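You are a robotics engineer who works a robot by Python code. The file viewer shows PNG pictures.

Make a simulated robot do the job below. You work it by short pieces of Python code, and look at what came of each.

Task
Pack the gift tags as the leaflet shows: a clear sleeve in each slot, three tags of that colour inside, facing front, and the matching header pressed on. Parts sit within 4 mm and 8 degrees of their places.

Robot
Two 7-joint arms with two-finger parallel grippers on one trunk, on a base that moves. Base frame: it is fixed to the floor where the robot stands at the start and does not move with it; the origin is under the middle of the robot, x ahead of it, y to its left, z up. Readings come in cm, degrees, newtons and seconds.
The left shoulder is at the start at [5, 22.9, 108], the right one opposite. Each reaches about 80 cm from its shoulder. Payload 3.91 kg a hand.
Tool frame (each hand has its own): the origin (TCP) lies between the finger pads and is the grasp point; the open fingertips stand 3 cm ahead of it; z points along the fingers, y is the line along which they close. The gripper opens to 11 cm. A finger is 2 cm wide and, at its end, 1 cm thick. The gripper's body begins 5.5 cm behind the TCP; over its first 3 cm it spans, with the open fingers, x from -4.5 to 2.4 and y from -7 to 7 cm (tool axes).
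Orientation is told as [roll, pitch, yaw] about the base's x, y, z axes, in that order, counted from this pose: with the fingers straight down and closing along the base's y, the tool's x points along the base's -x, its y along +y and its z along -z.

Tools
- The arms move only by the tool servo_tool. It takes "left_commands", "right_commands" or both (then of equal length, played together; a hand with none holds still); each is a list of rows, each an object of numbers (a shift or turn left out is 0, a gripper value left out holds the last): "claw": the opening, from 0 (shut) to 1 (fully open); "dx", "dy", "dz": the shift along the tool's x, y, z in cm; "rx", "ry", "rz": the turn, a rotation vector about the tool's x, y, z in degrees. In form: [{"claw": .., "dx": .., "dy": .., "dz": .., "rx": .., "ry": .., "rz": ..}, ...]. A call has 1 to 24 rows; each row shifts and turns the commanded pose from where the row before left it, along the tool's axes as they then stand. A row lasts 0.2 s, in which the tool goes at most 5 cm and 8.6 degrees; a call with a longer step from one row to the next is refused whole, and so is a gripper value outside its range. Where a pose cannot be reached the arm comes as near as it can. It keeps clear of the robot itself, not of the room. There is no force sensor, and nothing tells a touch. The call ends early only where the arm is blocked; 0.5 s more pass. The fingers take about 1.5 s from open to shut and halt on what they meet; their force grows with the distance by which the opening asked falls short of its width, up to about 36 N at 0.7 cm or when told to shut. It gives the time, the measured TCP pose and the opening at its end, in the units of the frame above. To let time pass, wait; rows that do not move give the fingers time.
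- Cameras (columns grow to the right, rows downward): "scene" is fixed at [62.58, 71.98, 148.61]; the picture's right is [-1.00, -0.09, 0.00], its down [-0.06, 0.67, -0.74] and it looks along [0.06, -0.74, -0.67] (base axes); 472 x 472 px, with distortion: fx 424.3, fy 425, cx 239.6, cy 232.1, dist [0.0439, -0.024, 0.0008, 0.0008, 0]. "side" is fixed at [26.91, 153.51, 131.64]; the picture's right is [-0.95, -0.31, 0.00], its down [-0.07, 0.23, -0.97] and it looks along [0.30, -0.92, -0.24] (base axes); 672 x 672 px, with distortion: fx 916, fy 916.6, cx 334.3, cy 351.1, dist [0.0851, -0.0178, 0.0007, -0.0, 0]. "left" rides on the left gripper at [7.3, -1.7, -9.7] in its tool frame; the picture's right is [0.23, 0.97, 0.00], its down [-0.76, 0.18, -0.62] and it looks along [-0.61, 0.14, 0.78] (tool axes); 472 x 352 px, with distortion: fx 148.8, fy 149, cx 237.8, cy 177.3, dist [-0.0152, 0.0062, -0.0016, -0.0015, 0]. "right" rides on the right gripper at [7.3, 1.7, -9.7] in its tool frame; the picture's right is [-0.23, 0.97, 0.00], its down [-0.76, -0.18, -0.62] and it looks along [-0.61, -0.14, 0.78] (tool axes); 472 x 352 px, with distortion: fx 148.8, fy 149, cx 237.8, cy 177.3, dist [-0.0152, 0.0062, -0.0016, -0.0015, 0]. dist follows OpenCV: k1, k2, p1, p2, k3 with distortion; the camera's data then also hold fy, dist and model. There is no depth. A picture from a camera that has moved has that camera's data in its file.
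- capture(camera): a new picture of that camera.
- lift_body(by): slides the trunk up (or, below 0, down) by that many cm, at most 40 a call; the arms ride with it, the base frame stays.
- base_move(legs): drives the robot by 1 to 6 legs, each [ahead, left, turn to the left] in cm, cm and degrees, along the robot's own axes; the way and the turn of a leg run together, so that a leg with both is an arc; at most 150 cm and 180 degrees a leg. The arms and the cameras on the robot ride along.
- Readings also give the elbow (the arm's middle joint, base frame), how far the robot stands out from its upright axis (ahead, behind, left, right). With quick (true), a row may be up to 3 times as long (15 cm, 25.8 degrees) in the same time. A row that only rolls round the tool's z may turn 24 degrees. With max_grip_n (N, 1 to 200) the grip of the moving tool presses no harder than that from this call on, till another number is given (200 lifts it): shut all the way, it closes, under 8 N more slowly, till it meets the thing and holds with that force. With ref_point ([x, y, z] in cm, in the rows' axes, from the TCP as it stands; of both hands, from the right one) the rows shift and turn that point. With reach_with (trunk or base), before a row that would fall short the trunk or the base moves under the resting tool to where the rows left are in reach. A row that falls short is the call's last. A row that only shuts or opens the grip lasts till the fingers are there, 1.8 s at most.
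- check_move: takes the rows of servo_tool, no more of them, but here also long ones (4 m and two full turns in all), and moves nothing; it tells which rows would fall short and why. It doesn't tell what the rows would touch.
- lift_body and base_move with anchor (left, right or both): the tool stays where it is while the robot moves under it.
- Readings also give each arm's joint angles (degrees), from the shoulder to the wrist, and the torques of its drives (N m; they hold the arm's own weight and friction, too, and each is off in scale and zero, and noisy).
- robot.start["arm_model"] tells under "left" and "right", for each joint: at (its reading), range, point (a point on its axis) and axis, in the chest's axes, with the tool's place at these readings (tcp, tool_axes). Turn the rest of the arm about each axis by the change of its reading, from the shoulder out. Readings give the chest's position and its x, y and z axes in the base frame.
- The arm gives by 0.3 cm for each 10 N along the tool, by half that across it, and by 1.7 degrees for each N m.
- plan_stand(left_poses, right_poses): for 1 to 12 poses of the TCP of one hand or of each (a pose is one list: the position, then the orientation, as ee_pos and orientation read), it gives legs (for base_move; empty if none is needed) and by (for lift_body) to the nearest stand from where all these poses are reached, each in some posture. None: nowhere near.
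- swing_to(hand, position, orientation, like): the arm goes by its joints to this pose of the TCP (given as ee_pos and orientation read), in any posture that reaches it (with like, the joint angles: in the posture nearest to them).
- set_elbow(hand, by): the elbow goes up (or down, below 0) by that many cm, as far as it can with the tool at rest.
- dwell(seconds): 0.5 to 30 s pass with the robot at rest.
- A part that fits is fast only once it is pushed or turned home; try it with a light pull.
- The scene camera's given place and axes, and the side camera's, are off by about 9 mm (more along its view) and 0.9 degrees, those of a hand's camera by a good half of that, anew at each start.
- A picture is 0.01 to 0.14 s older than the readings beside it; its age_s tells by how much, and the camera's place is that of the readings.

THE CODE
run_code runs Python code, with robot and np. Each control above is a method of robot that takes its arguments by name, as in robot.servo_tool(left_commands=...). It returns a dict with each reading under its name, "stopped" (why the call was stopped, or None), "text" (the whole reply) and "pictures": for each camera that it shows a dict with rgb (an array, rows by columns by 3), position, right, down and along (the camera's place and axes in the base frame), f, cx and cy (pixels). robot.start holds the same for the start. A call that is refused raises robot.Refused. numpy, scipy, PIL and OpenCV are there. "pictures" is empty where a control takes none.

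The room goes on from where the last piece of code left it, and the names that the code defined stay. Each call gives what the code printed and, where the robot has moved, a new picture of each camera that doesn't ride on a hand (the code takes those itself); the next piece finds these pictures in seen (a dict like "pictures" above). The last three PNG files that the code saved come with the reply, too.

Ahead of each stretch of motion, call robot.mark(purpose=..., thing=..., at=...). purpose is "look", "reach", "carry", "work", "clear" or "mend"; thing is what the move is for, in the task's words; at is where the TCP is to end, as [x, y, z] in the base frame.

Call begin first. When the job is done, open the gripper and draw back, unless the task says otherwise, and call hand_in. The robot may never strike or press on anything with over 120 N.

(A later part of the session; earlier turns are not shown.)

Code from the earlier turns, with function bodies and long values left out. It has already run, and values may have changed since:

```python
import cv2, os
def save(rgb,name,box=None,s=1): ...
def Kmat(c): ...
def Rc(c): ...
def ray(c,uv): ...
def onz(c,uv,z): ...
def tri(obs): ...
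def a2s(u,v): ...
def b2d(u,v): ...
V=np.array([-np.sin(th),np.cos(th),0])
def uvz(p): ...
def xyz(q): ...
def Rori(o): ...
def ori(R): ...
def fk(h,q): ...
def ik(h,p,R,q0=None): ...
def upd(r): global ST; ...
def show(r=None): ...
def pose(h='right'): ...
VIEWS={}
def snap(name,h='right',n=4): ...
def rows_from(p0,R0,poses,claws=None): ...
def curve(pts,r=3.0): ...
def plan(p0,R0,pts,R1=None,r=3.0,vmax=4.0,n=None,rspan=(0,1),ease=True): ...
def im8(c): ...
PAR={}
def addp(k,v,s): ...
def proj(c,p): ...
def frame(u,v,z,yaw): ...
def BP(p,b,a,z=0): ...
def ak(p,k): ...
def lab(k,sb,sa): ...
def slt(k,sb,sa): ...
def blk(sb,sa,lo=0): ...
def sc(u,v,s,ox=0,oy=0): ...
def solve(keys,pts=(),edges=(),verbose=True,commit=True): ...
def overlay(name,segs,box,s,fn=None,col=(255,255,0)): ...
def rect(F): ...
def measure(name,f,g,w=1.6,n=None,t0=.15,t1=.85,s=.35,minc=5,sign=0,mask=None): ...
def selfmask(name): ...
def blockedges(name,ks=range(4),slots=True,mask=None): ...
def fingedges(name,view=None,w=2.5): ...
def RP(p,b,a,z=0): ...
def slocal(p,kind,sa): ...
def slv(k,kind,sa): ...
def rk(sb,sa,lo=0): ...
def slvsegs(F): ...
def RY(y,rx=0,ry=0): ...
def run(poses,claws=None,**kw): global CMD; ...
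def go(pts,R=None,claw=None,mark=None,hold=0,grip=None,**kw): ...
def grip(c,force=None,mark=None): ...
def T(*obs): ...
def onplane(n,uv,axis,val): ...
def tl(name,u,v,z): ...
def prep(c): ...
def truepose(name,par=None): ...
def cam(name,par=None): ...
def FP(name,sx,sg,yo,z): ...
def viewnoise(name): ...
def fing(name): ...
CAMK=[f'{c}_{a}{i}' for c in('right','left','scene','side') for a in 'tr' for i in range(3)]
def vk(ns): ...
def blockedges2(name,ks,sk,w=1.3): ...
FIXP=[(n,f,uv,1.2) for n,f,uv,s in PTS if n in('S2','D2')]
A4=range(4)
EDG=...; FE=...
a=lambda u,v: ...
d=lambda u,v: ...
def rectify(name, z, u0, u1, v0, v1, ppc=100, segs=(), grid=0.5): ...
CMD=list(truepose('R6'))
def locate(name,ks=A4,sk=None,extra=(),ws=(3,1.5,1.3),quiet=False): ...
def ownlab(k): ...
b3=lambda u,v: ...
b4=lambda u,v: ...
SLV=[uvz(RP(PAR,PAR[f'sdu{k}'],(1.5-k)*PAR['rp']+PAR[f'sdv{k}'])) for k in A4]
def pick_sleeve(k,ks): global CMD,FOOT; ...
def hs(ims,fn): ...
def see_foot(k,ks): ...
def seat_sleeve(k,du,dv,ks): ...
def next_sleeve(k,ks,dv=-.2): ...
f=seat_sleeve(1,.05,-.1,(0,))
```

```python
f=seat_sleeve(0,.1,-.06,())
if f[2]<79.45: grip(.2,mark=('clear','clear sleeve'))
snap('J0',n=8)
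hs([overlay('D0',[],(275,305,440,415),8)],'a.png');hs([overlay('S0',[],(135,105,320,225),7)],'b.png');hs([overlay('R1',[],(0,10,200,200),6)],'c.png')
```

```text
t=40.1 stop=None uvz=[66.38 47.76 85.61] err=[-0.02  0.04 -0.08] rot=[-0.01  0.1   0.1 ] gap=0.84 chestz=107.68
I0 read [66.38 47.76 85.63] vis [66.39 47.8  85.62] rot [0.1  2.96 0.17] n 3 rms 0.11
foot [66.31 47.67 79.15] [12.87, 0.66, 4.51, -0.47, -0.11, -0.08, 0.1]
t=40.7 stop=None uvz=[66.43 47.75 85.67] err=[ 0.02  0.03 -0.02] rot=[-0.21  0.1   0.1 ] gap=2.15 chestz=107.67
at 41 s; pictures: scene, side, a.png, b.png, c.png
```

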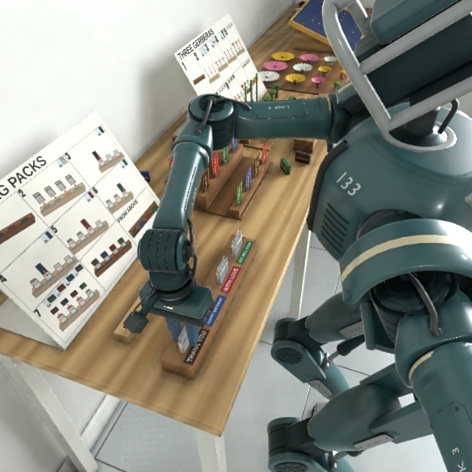

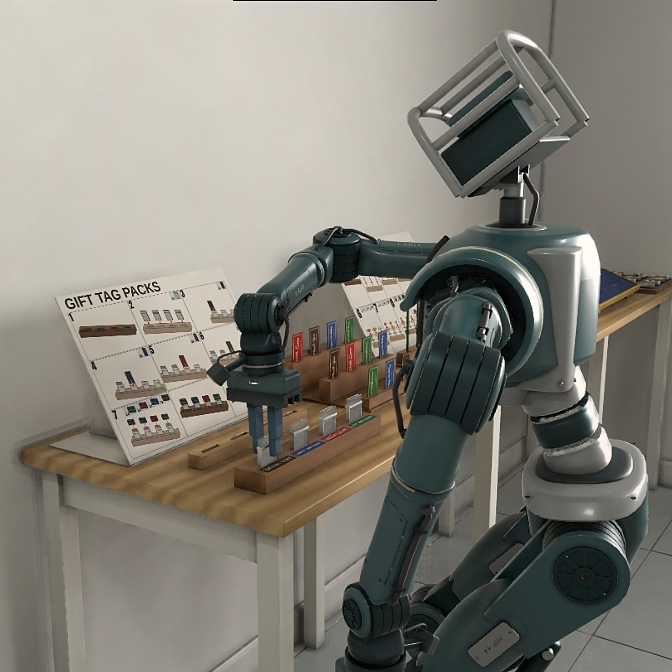

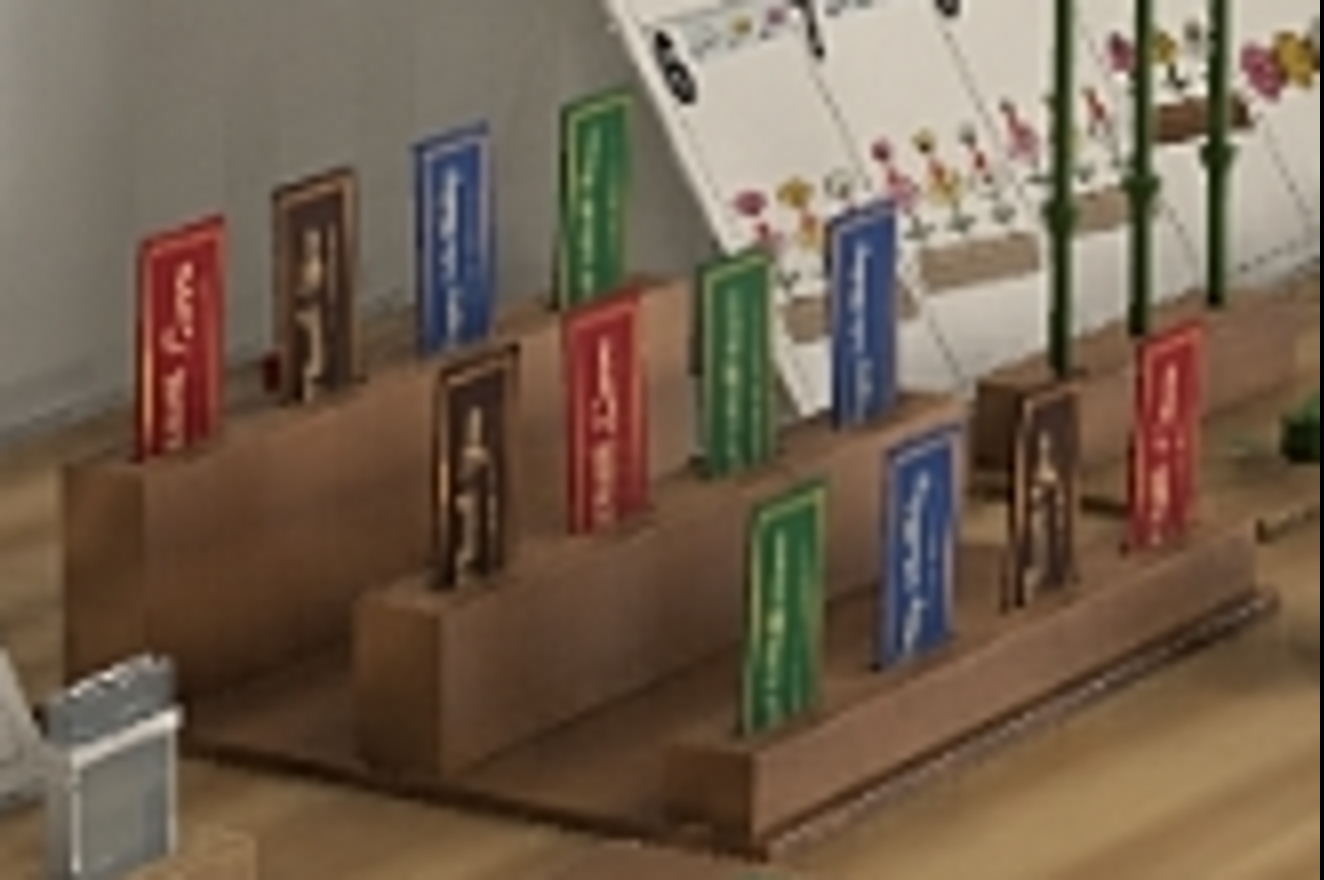

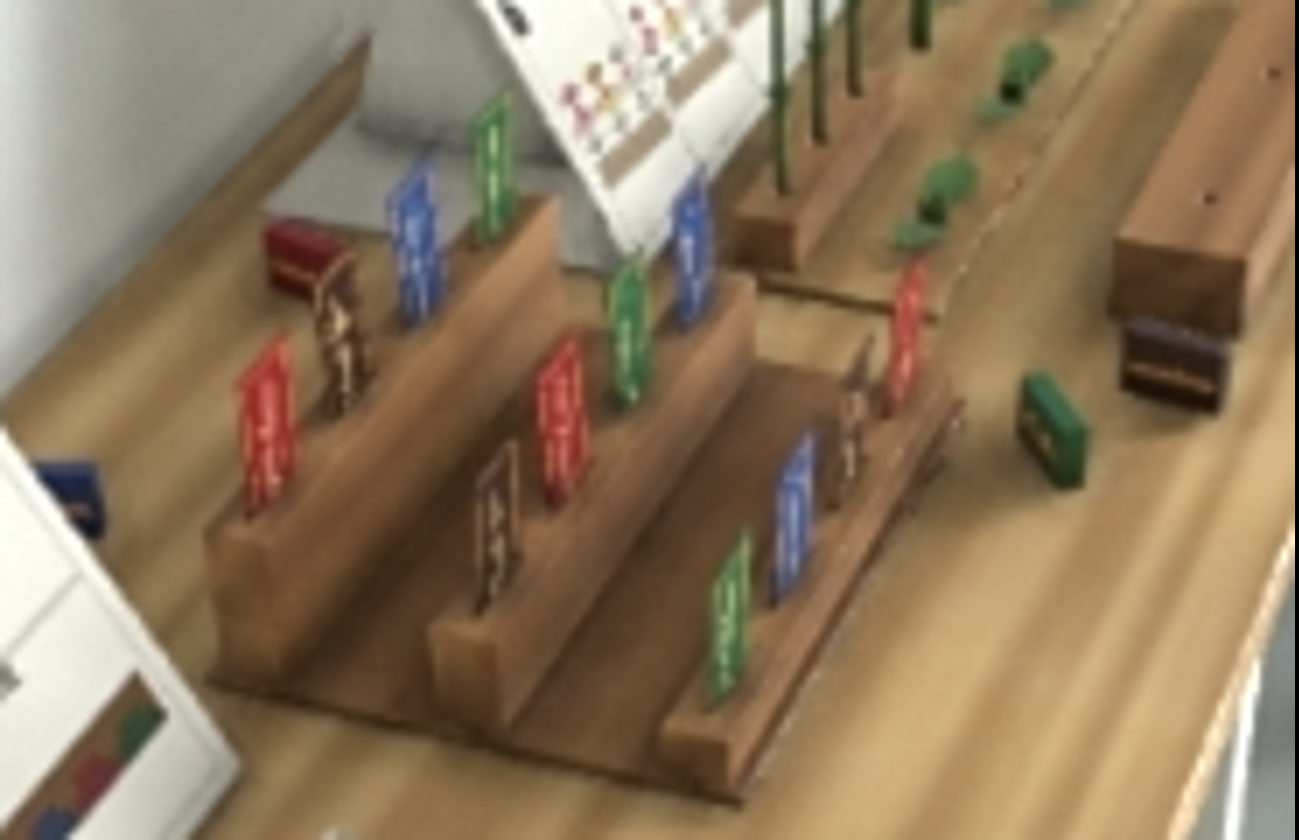

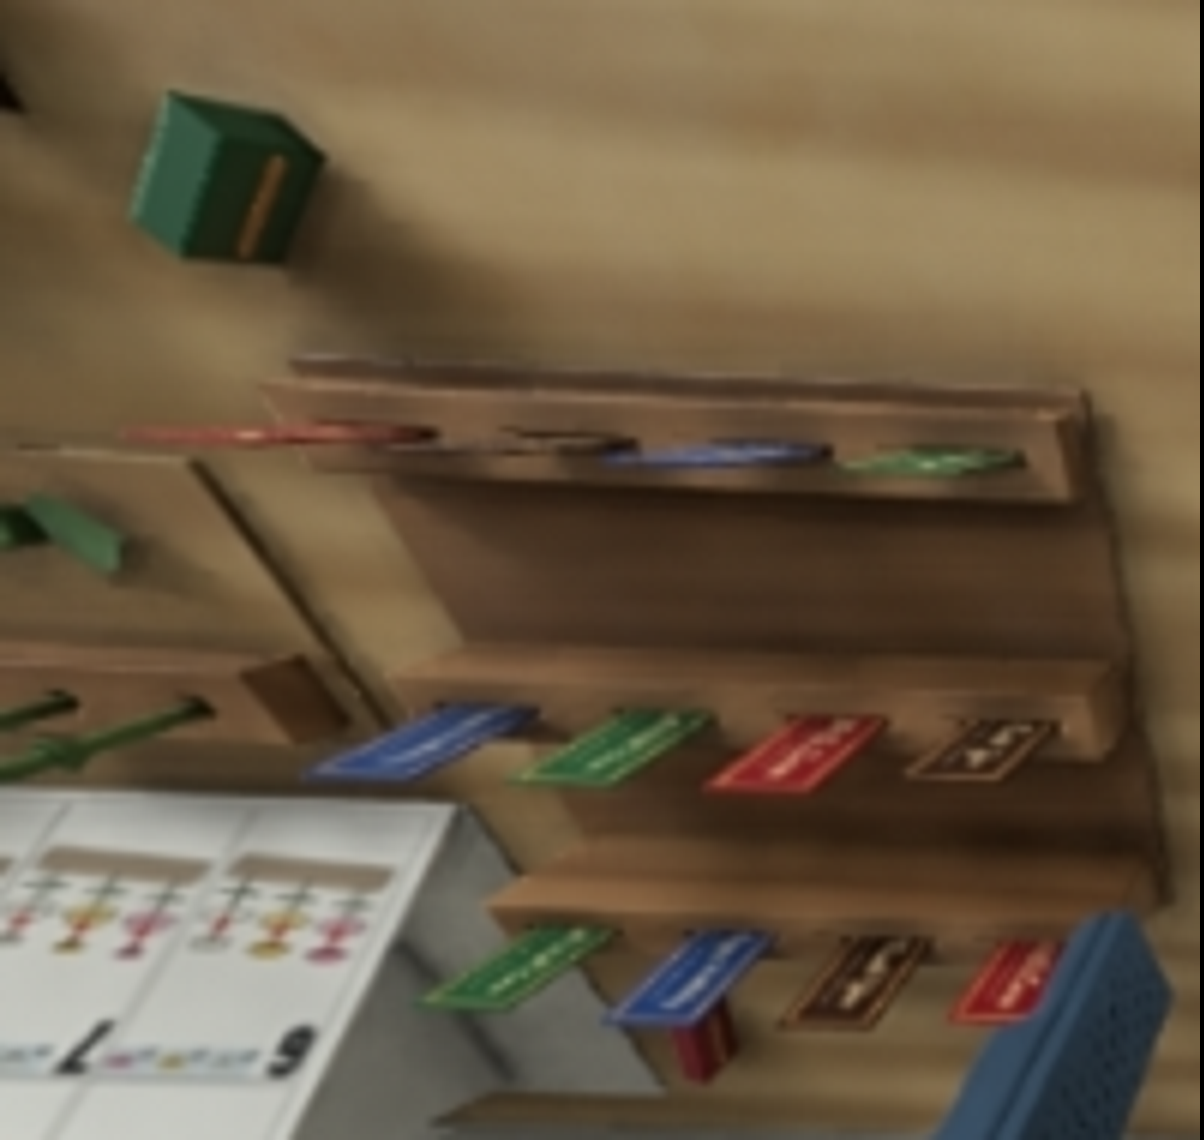

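```python
for k,v,s in (('tu',72,2),('tv',-3,3),('tz',80.8,1),('tyaw',0,2),('trow',9,1),('tstep',2.2,.5),('tp',6.3,1),('tw',1.65,.3),('tH',5,1)): addp(k,v,s)
for i in range(3):
    for j in A4: addp(f'tl{i}{j}',0,.25);addp(f'td{i}{j}',0,.08)
def TP(p,i,j,a,top):
    o,M=frame(p['tu'],p['tv'],p['tz'],p['tyaw'])
    return o+np.array([i*p['trow']+top*p[f'tl{i}{j}'],(1.5-j)*p['tp']+a*p['tw']+p[f'td{i}{j}'],i*p['tstep']+top*p['tH']])@M
def tg(i,j,a,top): return lambda p:TP(p,i,j,a,top)
TPS=[]
dD={(2,0):[(140,240),(226,214),(138,462),(218,437)],(2,1):[(274,188),(356,166),(283,403),(358,381)],(2,2):[(415,145),(490,120),(420,355),(492,335)],(2,3):[(562,107),(634,87),(558,311)],
(1,0):[(438,370),(520,342),(435,592),(510,567)],(1,1):[(565,316),(642,291),(570,537),(648,510)],(1,2):[(698,270),(770,247),(705,481),(776,459)],(1,3):[(828,218),(895,198),(834,433),(895,412)],
(0,0):[(752,505),(830,476),(745,738),(818,712)],(0,1):[(888,448),(962,423),(882,670),(952,647)],(0,2):[(1018,396),(1082,375),(1012,607)],(0,3):[(1140,340),(1206,317),(1135,552),(1195,528)]}
dS={(2,0):[(236,383),(286,333)],(2,1):[(312,285),(355,245)],(2,2):[(390,195),(430,158)],(2,3):[(474,122),(511,88)],(1,0):[(478,488),(516,436)],(1,1):[(538,378),(577,330)],(1,2):[(608,282),(643,240)],(1,3):[(673,200),(703,162)],(0,0):[(720,577),(749,527)],(0,1):[(785,470),(812,425)],(0,2):[(845,378),(870,335)],(0,3):[(898,290),(921,252)]}
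dR={(1,3):[(415,780),(302,777),(535,708),(445,705)],(1,2):[(615,786),(508,782),(712,713),(625,710)],(1,1):[(810,794),(703,790),(885,717),(797,714)],(1,0):[(1005,781),(905,778),(1052,720),(965,718)],(2,3):[(505,1008),(415,1005),(615,929),(540,927)],(2,2):[(695,1025),(606,1022),(772,933),(697,931)],(2,1):[(870,1030),(780,1026),(925,938),(852,936)],(2,0):[None,(948,1022)],(0,3):[None,(118,435),(432,433)],(0,1):[None,(598,460),(828,450)],(0,0):[None,(835,468),(1020,458)]}
for nm,dd,s,o in(('D0',dD,8,(275,305)),('S0',dS,7,(135,105)),('R1',dR,6,(0,10))):
    for (i,j),L in dd.items():
        for uv,(a_,t_) in zip(L,((1,1),(-1,1),(1,0),(-1,0))):
            if uv: TPS.append((nm,tg(i,j,a_,t_),sc(*uv,s,*o),.8))
TK=['tu','tv','tz','tyaw','trow','tstep','tp','tw','tH']+[f'{a_}{i}{j}' for a_ in('tl','td') for i in range(3) for j in A4]
solve(TK,TPS,verbose=False)
out=solve(TK+[k for k in CAMK if k[0]=='s']+vk(['R1']),TPS+FIXP,[e for e in EDG+FE if e[0] in('R1','S2','D2')])
for i in range(3): print([uvz(TP(PAR,i,j,0,1)) for j in A4])
```

```text
tu=72.19±0.07 tv=-4.94±0.10 tz=80.59±0.08 tyaw=0.41±0.23 trow=9.05±0.05 tstep=2.19±0.04 tp=6.78±0.04 tw=1.76±0.03 tH=5.87±0.05 tl00=-0.10±0.09 tl01=-0.12±0.09 tl02=-0.14±0.11 tl03=-0.12±0.10 tl10=-0.15±0.09 tl11=0.34±0.09 tl12=0.34±0.08 tl13=0.34±0.09 tl20=-0.15±0.11 tl21=0.23±0.10 tl22=0.24±0.10 tl23=-0.27±0.11 td00=-0.00±0.07 td01=-0.04±0.07 td02=-0.01±0.07 td03=-0.03±0.07 td10=0.02±0.07 td11=-0.00±0.06 td12=0.04±0.06 td13=0.01±0.07 td20=-0.01±0.07 td21=0.01±0.06 td22=0.02±0.07 td23=0.00±0.07 scene_t0=0.61±0.24 scene_t1=-0.38±0.23 scene_t2=0.82±0.13 scene_r0=-0.07±0.14 scene_r1=0.76±0.14 scene_r2=-0.48±0.10 side_t0=-0.20±0.23 side_t1=-0.06±0.27 side_t2=-1.17±0.29 side_r0=-0.07±0.09 side_r1=-0.89±0.08 side_r2=0.06±0.12 rms 0.52
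[array([72.02,  5.23, 86.46]), array([72.05, -1.59, 86.46]), array([72.08, -8.35, 86.46]), array([ 72.15, -15.15,  86.46])]
[array([81.01,  5.31, 88.65]), array([81.55, -1.48, 88.65]), array([81.6 , -8.23, 88.65]), array([ 81.65, -15.03,  88.65])]
[array([90.06,  5.35, 90.84]), array([90.49, -1.41, 90.84]), array([90.54, -8.18, 90.84]), array([ 90.09, -14.98,  90.84])]
at 41 s; pictures: none, as the robot has not moved
```

```python
pa=T(('S0',a2s(260,1040)),('D0',b2d(272,646)))[0];pb=T(('S0',a2s(383,84)),('D0',b2d(541,49)))[0];print(pa,pb)
def leaf(name,a0,a1,b0,b1,ppc=40):
    ex=-V;ey=xyz([pb[0]-pa[0],0,pb[2]-pa[2]]);ey/=np.linalg.norm(ey)
    aa,bb=np.meshgrid(np.arange(a0,a1,1/ppc),np.arange(b1,b0,-1/ppc));W=xyz(pa)+aa[...,None]*ex+bb[...,None]*ey
    q=proj(cam(name),W.reshape(-1,3)).reshape(*aa.shape,2).astype(np.float32)
    return np.clip(cv2.remap(VIEWS[name]['img'],q[...,0],q[...,1],cv2.INTER_CUBIC),0,255).astype(np.uint8)
hs([leaf('R2',14,43,0,20,50)],'a.png');hs([leaf('F1',0,29,0,17,50)],'b.png')
```

```text
[88.22 55.38 78.39] [103.01  13.77 104.64]
at 41 s; pictures: a.png, b.png
```

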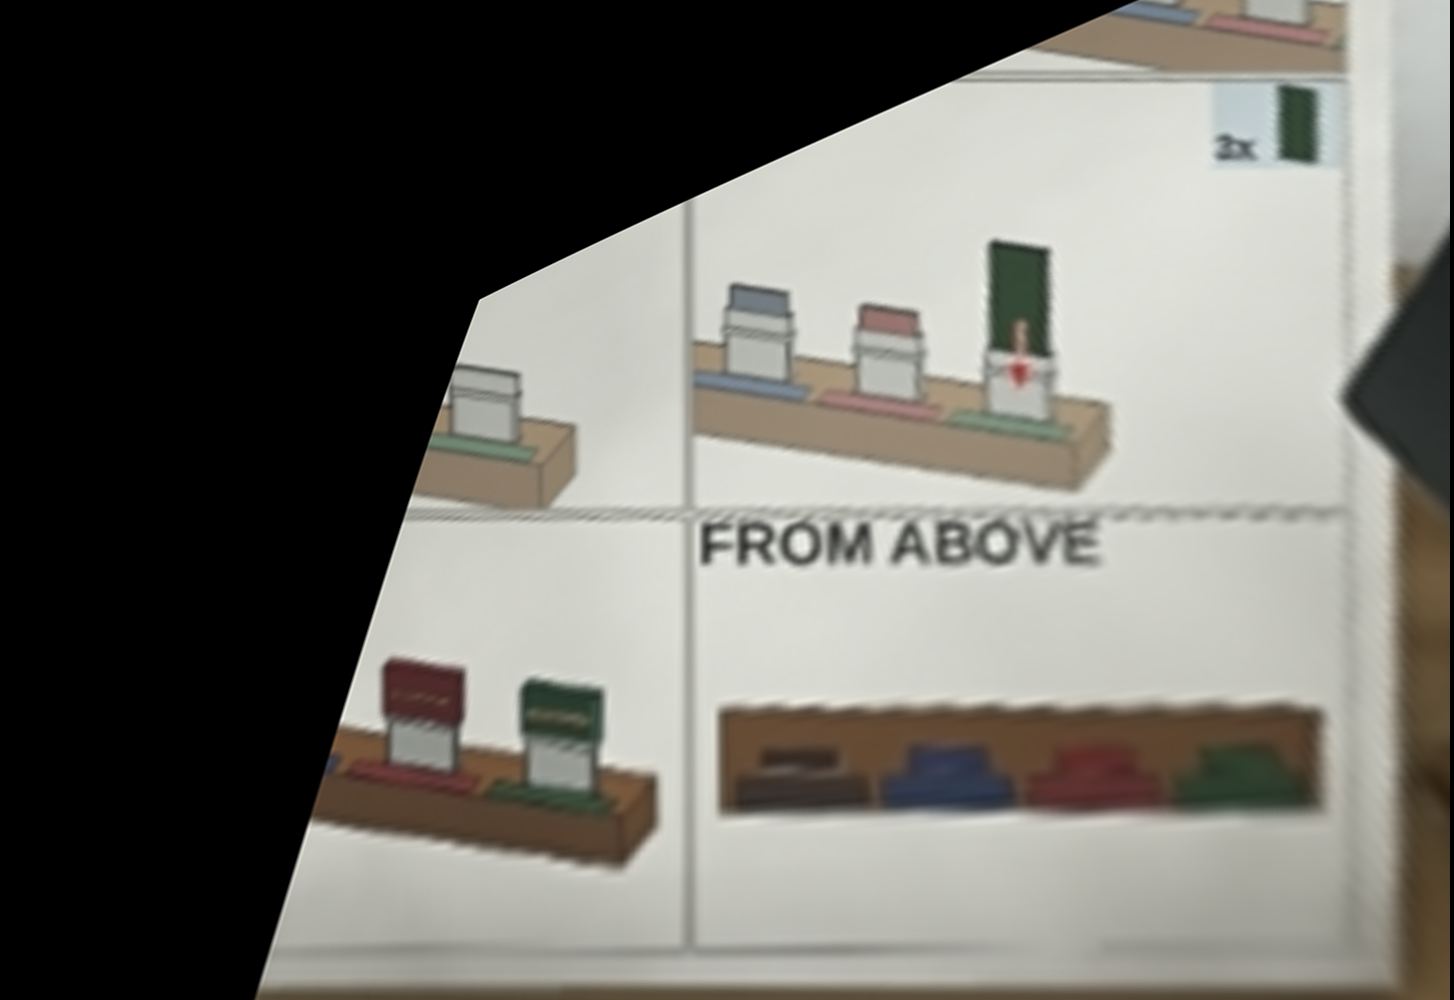

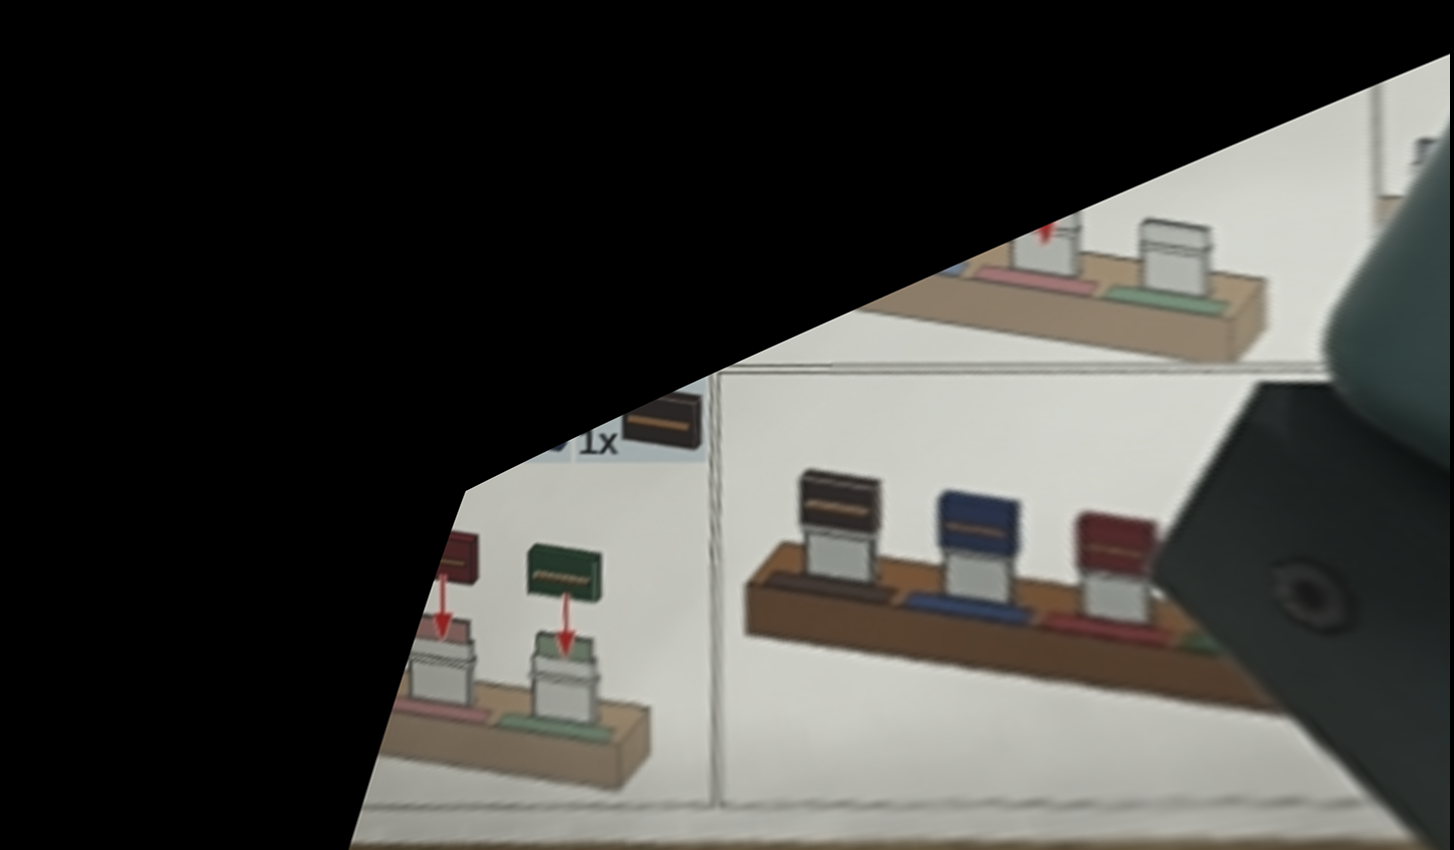

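```python
RV=RY(.2)
def tagpos(i,j):
    b=uvz(TP(PAR,i,j,0,0));return np.array([b[0],b[1],b[2]+PAR['tH']])
def tagsegs(i,j): return [(tg(i,j,1,1),tg(i,j,-1,1)),(tg(i,j,1,0),tg(i,j,-1,0)),(tg(i,j,1,1),tg(i,j,1,0)),(tg(i,j,-1,1),tg(i,j,-1,0))]
TS=sum([tagsegs(i,j) for i in range(3) for j in A4],[])
t=tagpos(1,0);print(t);c=uvz(CMD[0])
go([[c[0],c[1],91.5],[t[0],t[1],t[2]+7],[t[0],t[1],t[2]+1.85]],RV,claw=.2,mark=('reach','brown tag'),r=[2.8,3],vmax=4.2,hold=1,rspan=(.15,.8))
snap('T1',n=8);viewnoise('T1');snap('DT1','side',4)
overlay('T1',TS,(100,60,400,210),5,'a.png');overlay('DT1',TS+fing('T1'),(280,305,400,400),8,'b.png');
```

```text
[81.16  5.31 88.65]
t=44.5 stop=None uvz=[81.13  5.49 90.54] err=[-0.03  0.18  0.04] rot=[-0.2 -0.  -0. ] gap=2.15 chestz=108.22
at 45 s; pictures: scene, side, a.png, b.png
```

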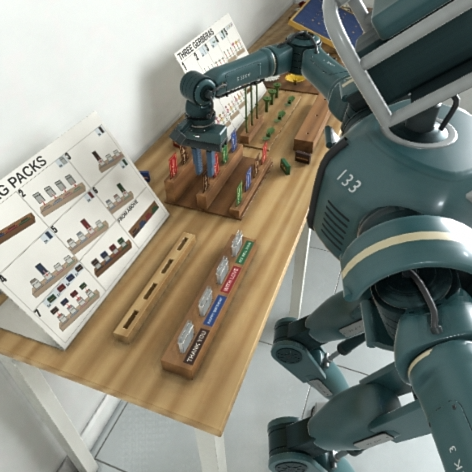

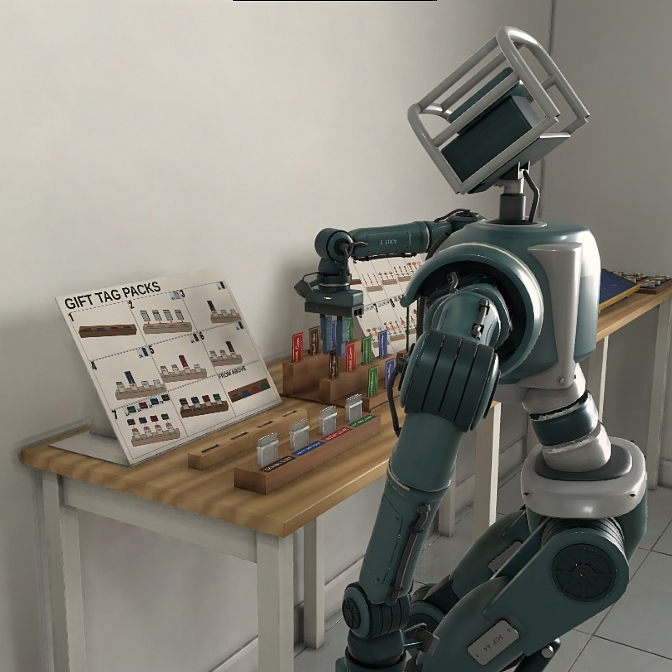

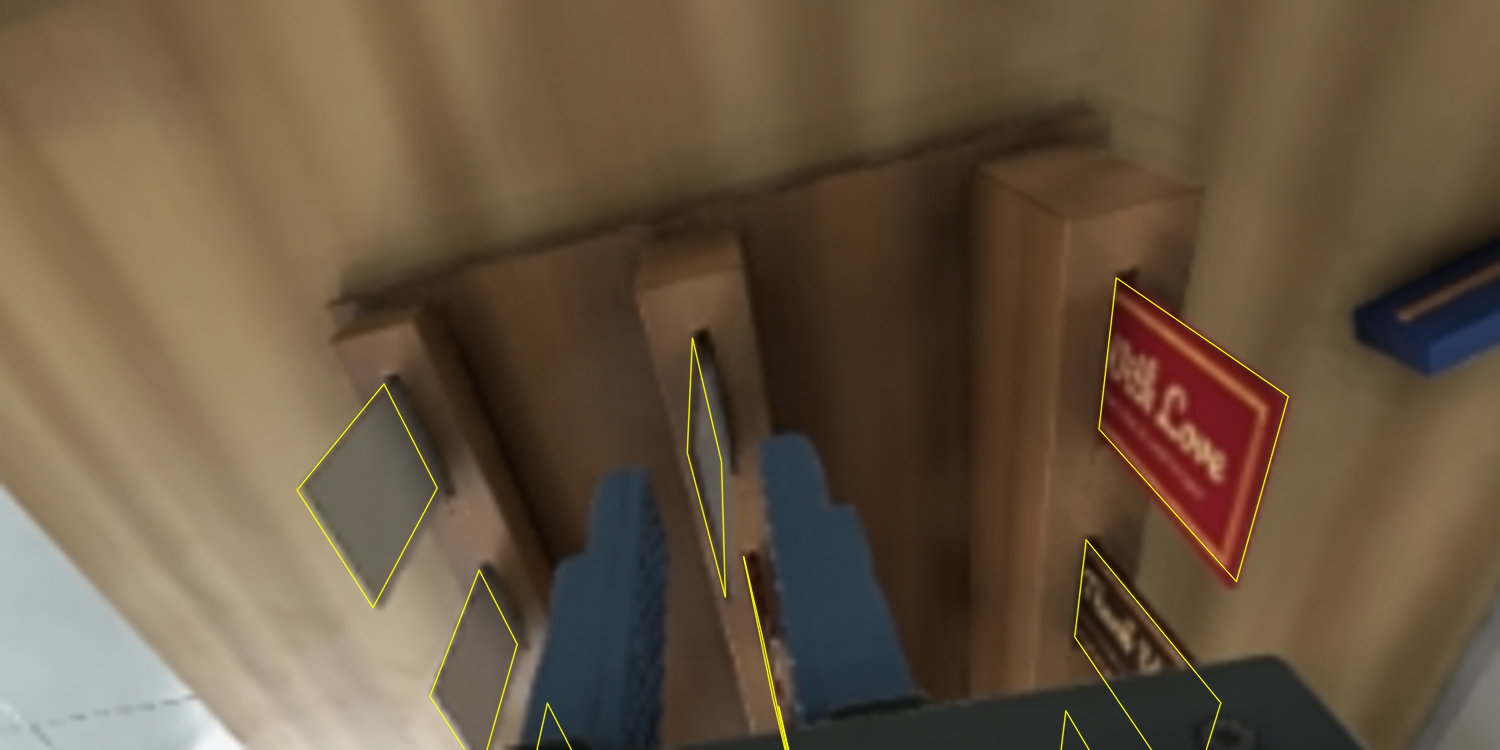

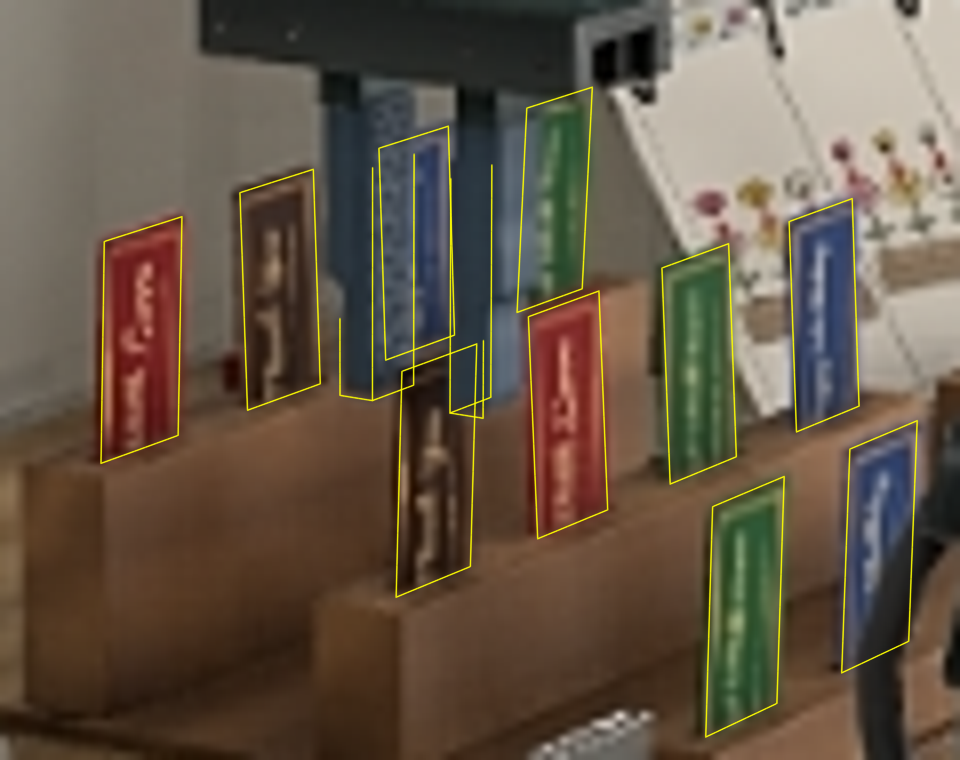

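```python
c=uvz(CMD[0]);robot.mark(purpose='reach',thing='brown tag',at=[float(x) for x in CMD[0]])
T1=(xyz(c+[.13,0,0]),CMD[1]);run([T1,T1],[.1,0],max_grip_n=14)
snap('T2',n=8);viewnoise('T2')
c=uvz(CMD[0])
go([[c[0],c[1],96.3],[66.27,47.65,96.2]],RV,mark=('carry','brown tag'),r=3.2,vmax=4.2,hold=1)
snap('T3',n=8);snap('DT3','side',6);snap('ST3','scene',6)
locate('T3',(0,),(),extra=[(lab(1,-1,1),lab(1,-1,-1),dict(t1=.4))])
hs([overlay('T2',[],(215,115,275,200),10),overlay('T3',[],(205,85,275,200),8)],'a.png')
hs([overlay('DT3',[],(245,340,300,475),7),overlay('ST3',[],(160,270,215,365),10)],'b.png')
```

```text
t=45.8 stop=None uvz=[81.34  5.56 90.56] err=[0.05 0.25 0.06] rot=[-0.2 -0.  -0. ] gap=0.01 chestz=108.22
t=49.4 stop=None uvz=[66.33 47.57 95.85] err=[ 0.06 -0.08 -0.35] rot=[-0.2 -0.  -0. ] gap=0.0 chestz=108.04
T3 read [66.31 47.64 95.89] vis [66.21 47.61 95.91] rot [-0.21  0.04  0.22] n 4 rms 0.43
at 49 s; pictures: scene, side, a.png, b.png
```

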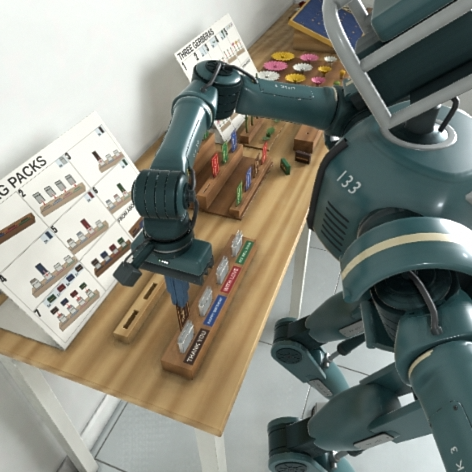

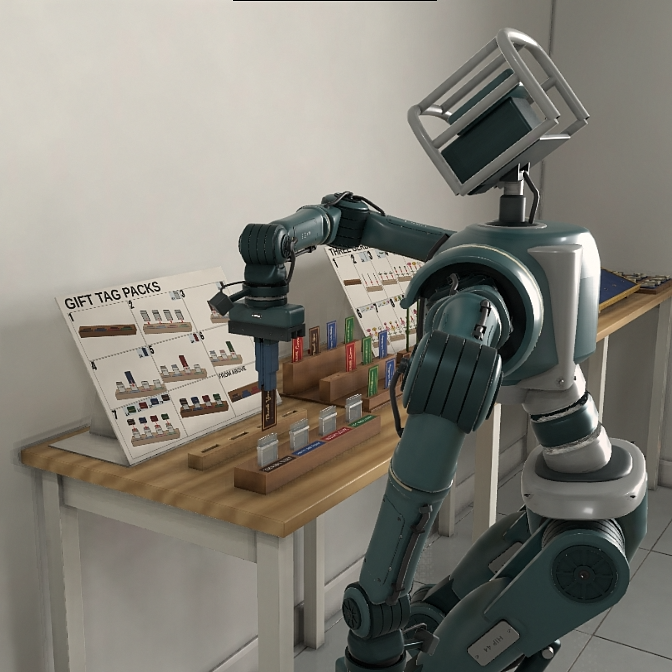

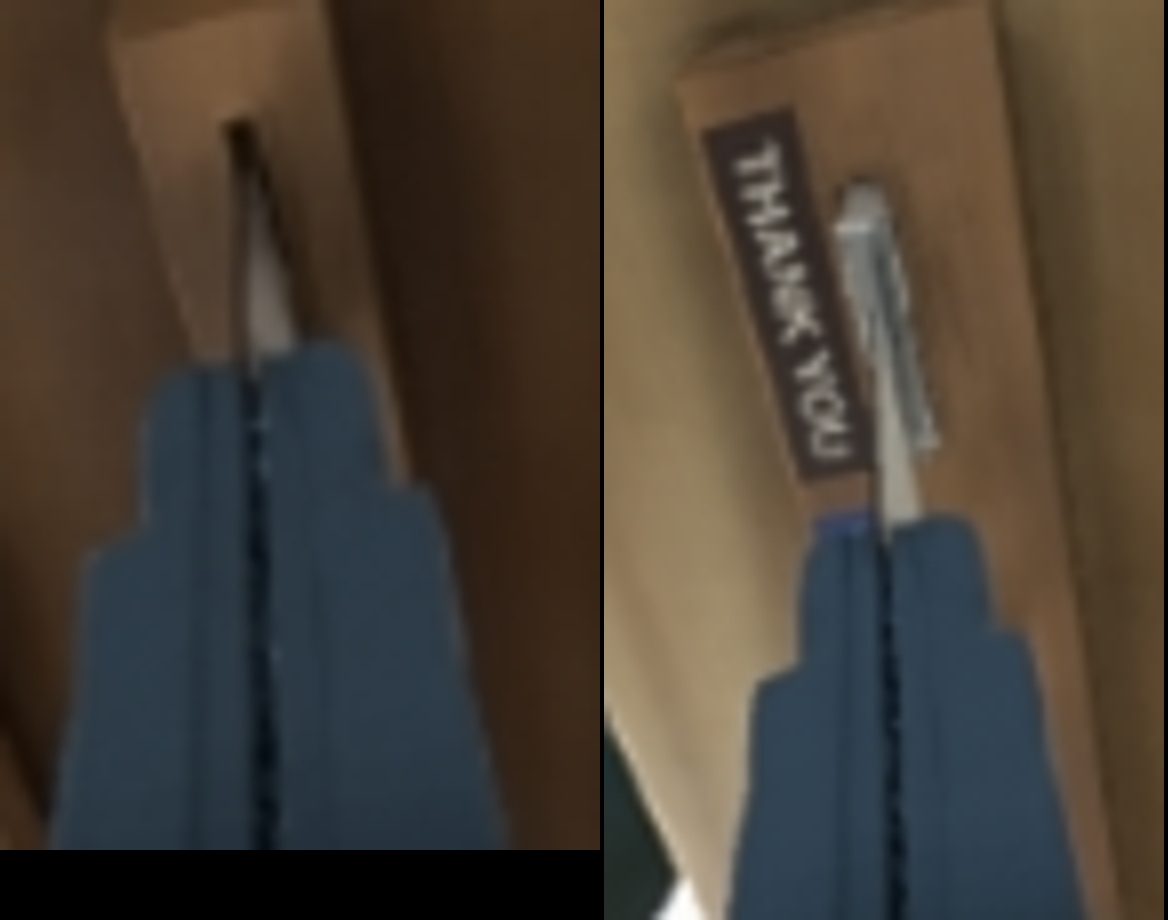

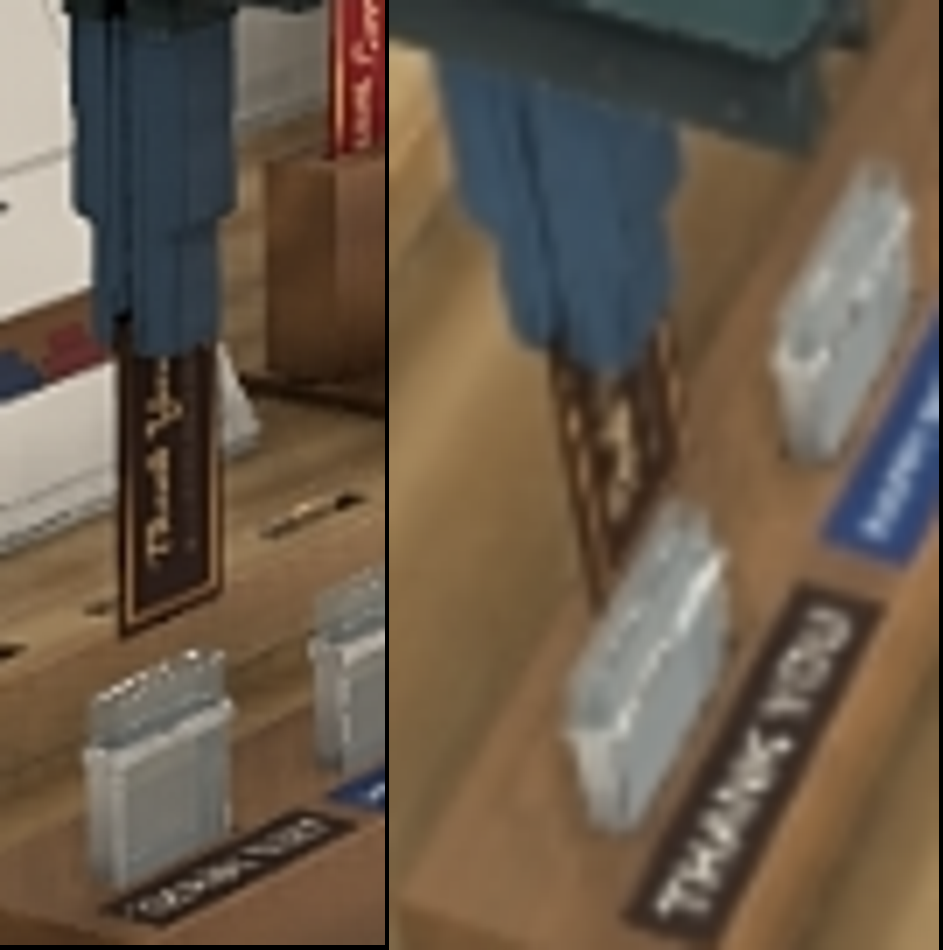

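```python
d=lambda u,v:sc(u,v,7,245,340)
print('tag bl',onplane('DT3',d(119,640),0,66.15),'br',onplane('DT3',d(223,598),0,66.15),'tl',onplane('DT3',d(113,318),0,66.15))
print('mouth bl',onplane('DT3',d(90,702),0,66.65),'fr',onplane('DT3',d(226,652),0,65.9),'collar',onplane('DT3',d(85,748),0,66.75),onplane('DT3',d(233,703),0,65.8))
ims=[rectify('T3',z,65,67.6,44.5,50.8,130) for z in(84.3,85.4,86.6)]+[rectify('J0',85.4,65,67.6,44.5,50.8,130)]
hs(ims,'a.png')
snap('DS','side',16);hs([overlay('DS',[],(250,385,370,475),12)],'b.png')
```

```text
tag bl [66.15 49.13 86.49] br [66.15 45.27 86.4 ] tl [66.15 49.18 93.86]
mouth bl [66.65 49.55 85.09] fr [65.9  45.52 85.24] collar [66.75 49.62 84.02] [65.8  45.41 84.02]
at 49 s; pictures: a.png, b.png
```

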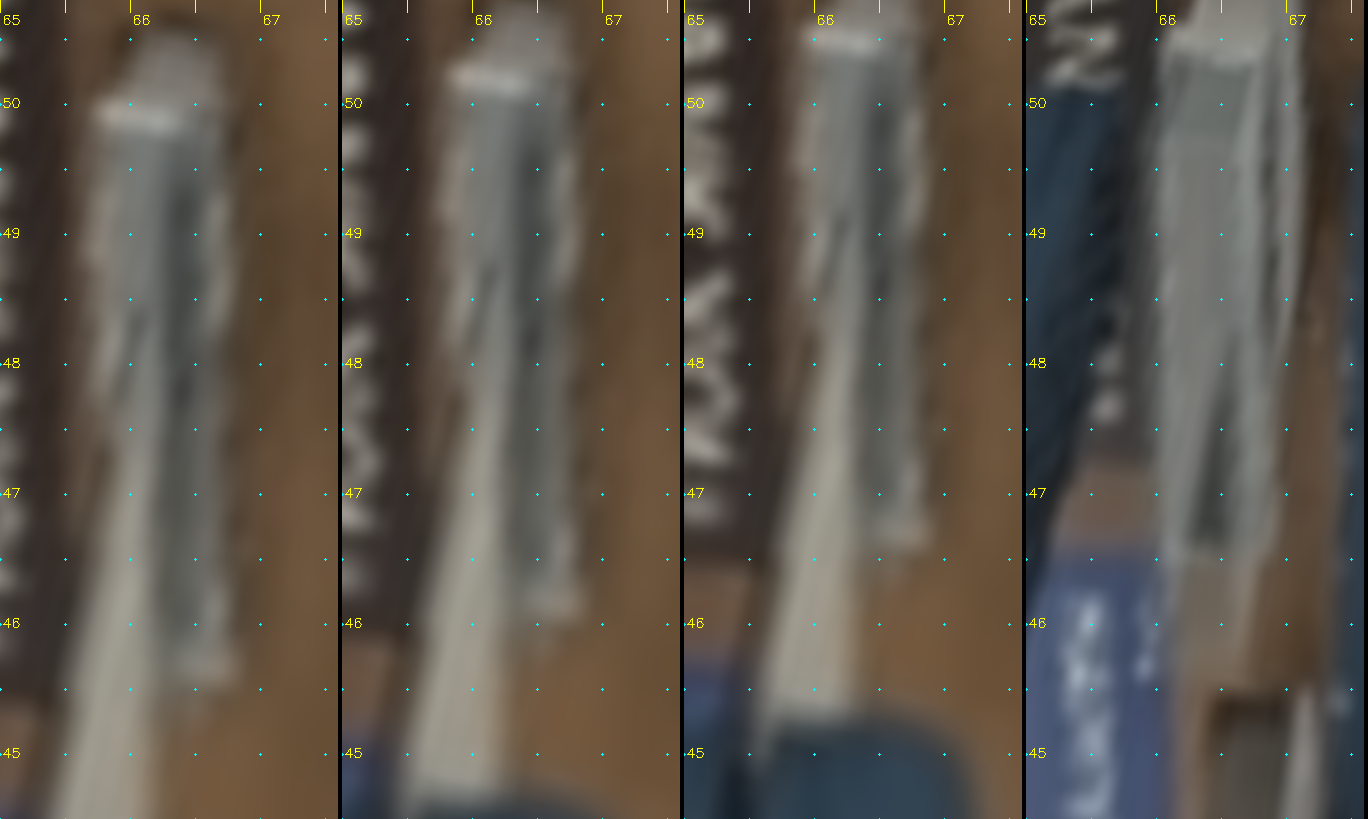

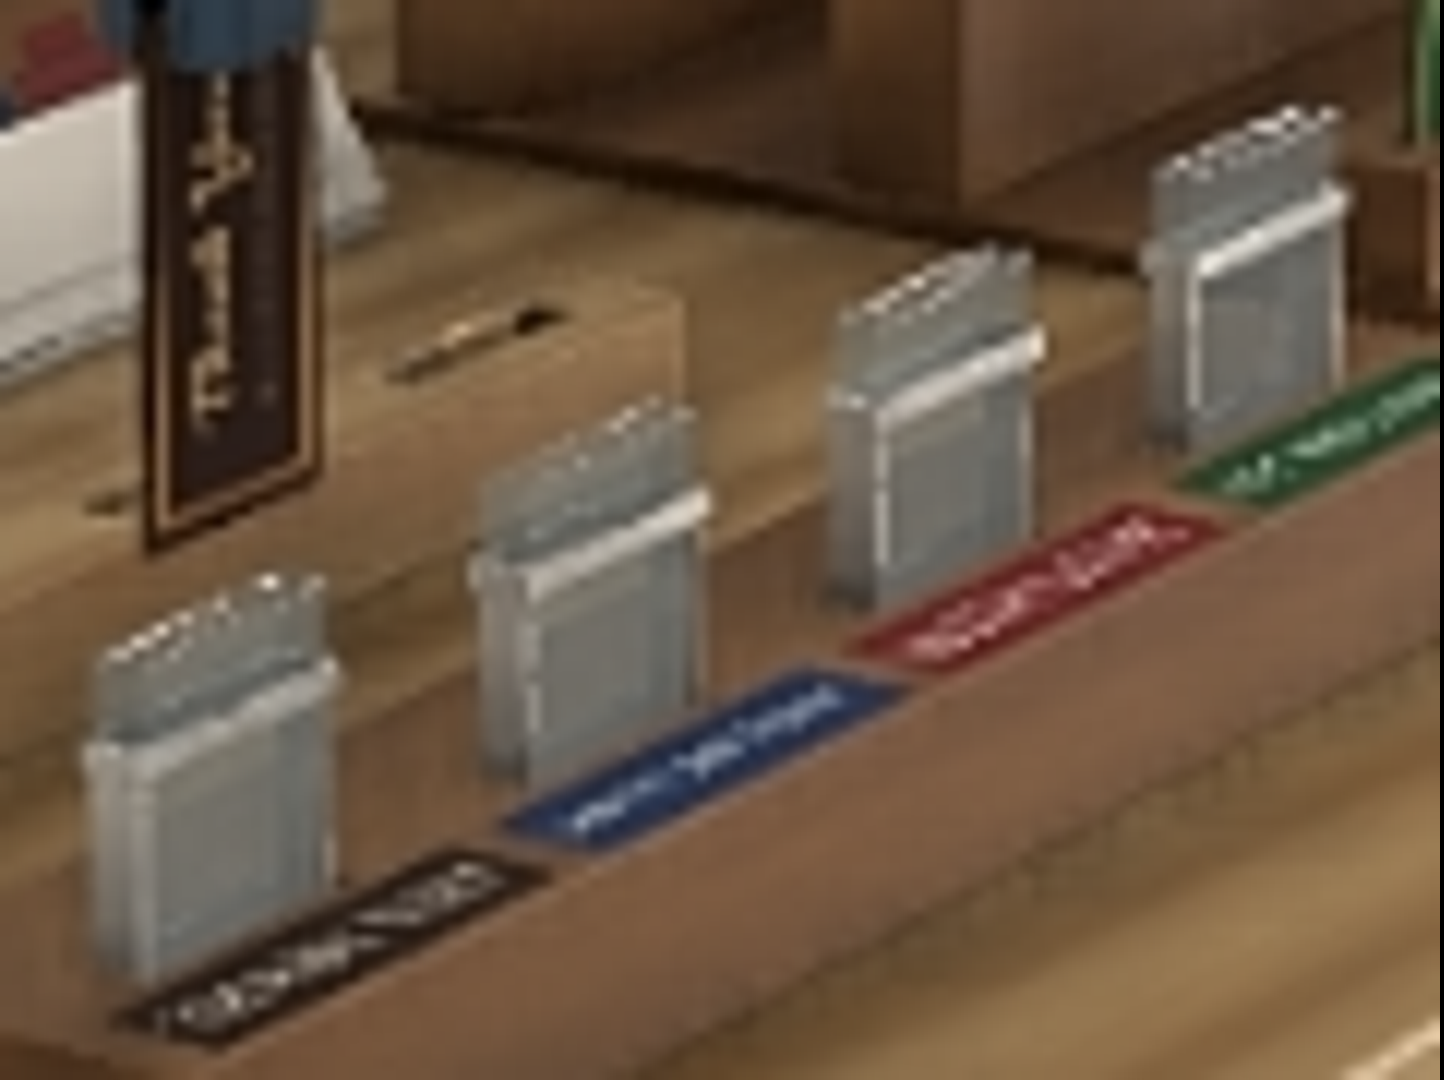

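```python
p,R=truepose('T3');off=uvz(p)-uvz(CMD[0]);print(off)
def goto_list(L,R=None,claw=None,mark=None,**kw):
    if mark: robot.mark(purpose=mark[0],thing=mark[1],at=[round(float(x),2) for x in xyz(np.array(L[-1],float))])
    Rs=R if isinstance(R,list) else [CMD[1] if R is None else R]*len(L)
    return run([(xyz(np.array(q,float)),r_) for q,r_ in zip(L,Rs)],claw,**kw)
c=uvz(CMD[0])
goto_list([[c[0],c[1]+.29,c[2]-.25],[c[0],c[1]+.29,c[2]-.7],[c[0],c[1]+.29,c[2]-1.4],[c[0],c[1]+.29,c[2]-2.0]],mark=('carry','brown tag'))
snap('T4',n=8);snap('DT4','side',6);locate('T4',(0,),(),extra=[(lab(1,-1,1),lab(1,-1,-1),dict(t1=.4))])
hs([overlay('T4',[],(205,85,275,200),8),overlay('DT4',[],(245,370,300,475),9),rectify('T4',84.3,65,67.6,44.5,50.8,130)],'a.png')
```

```text
[-0.06 -0.04 -0.29]
t=50.6 stop=None uvz=[66.23 47.99 94.01] err=[-0.04  0.05 -0.19] rot=[-0.2 -0.   0.1] gap=0.0 chestz=108.04
T4 read [66.23 47.98 93.99] vis [66.18 48.05 93.97] rot [-0.19  0.02  0.2 ] n 3 rms 0.53
at 51 s; pictures: scene, side, a.png
```

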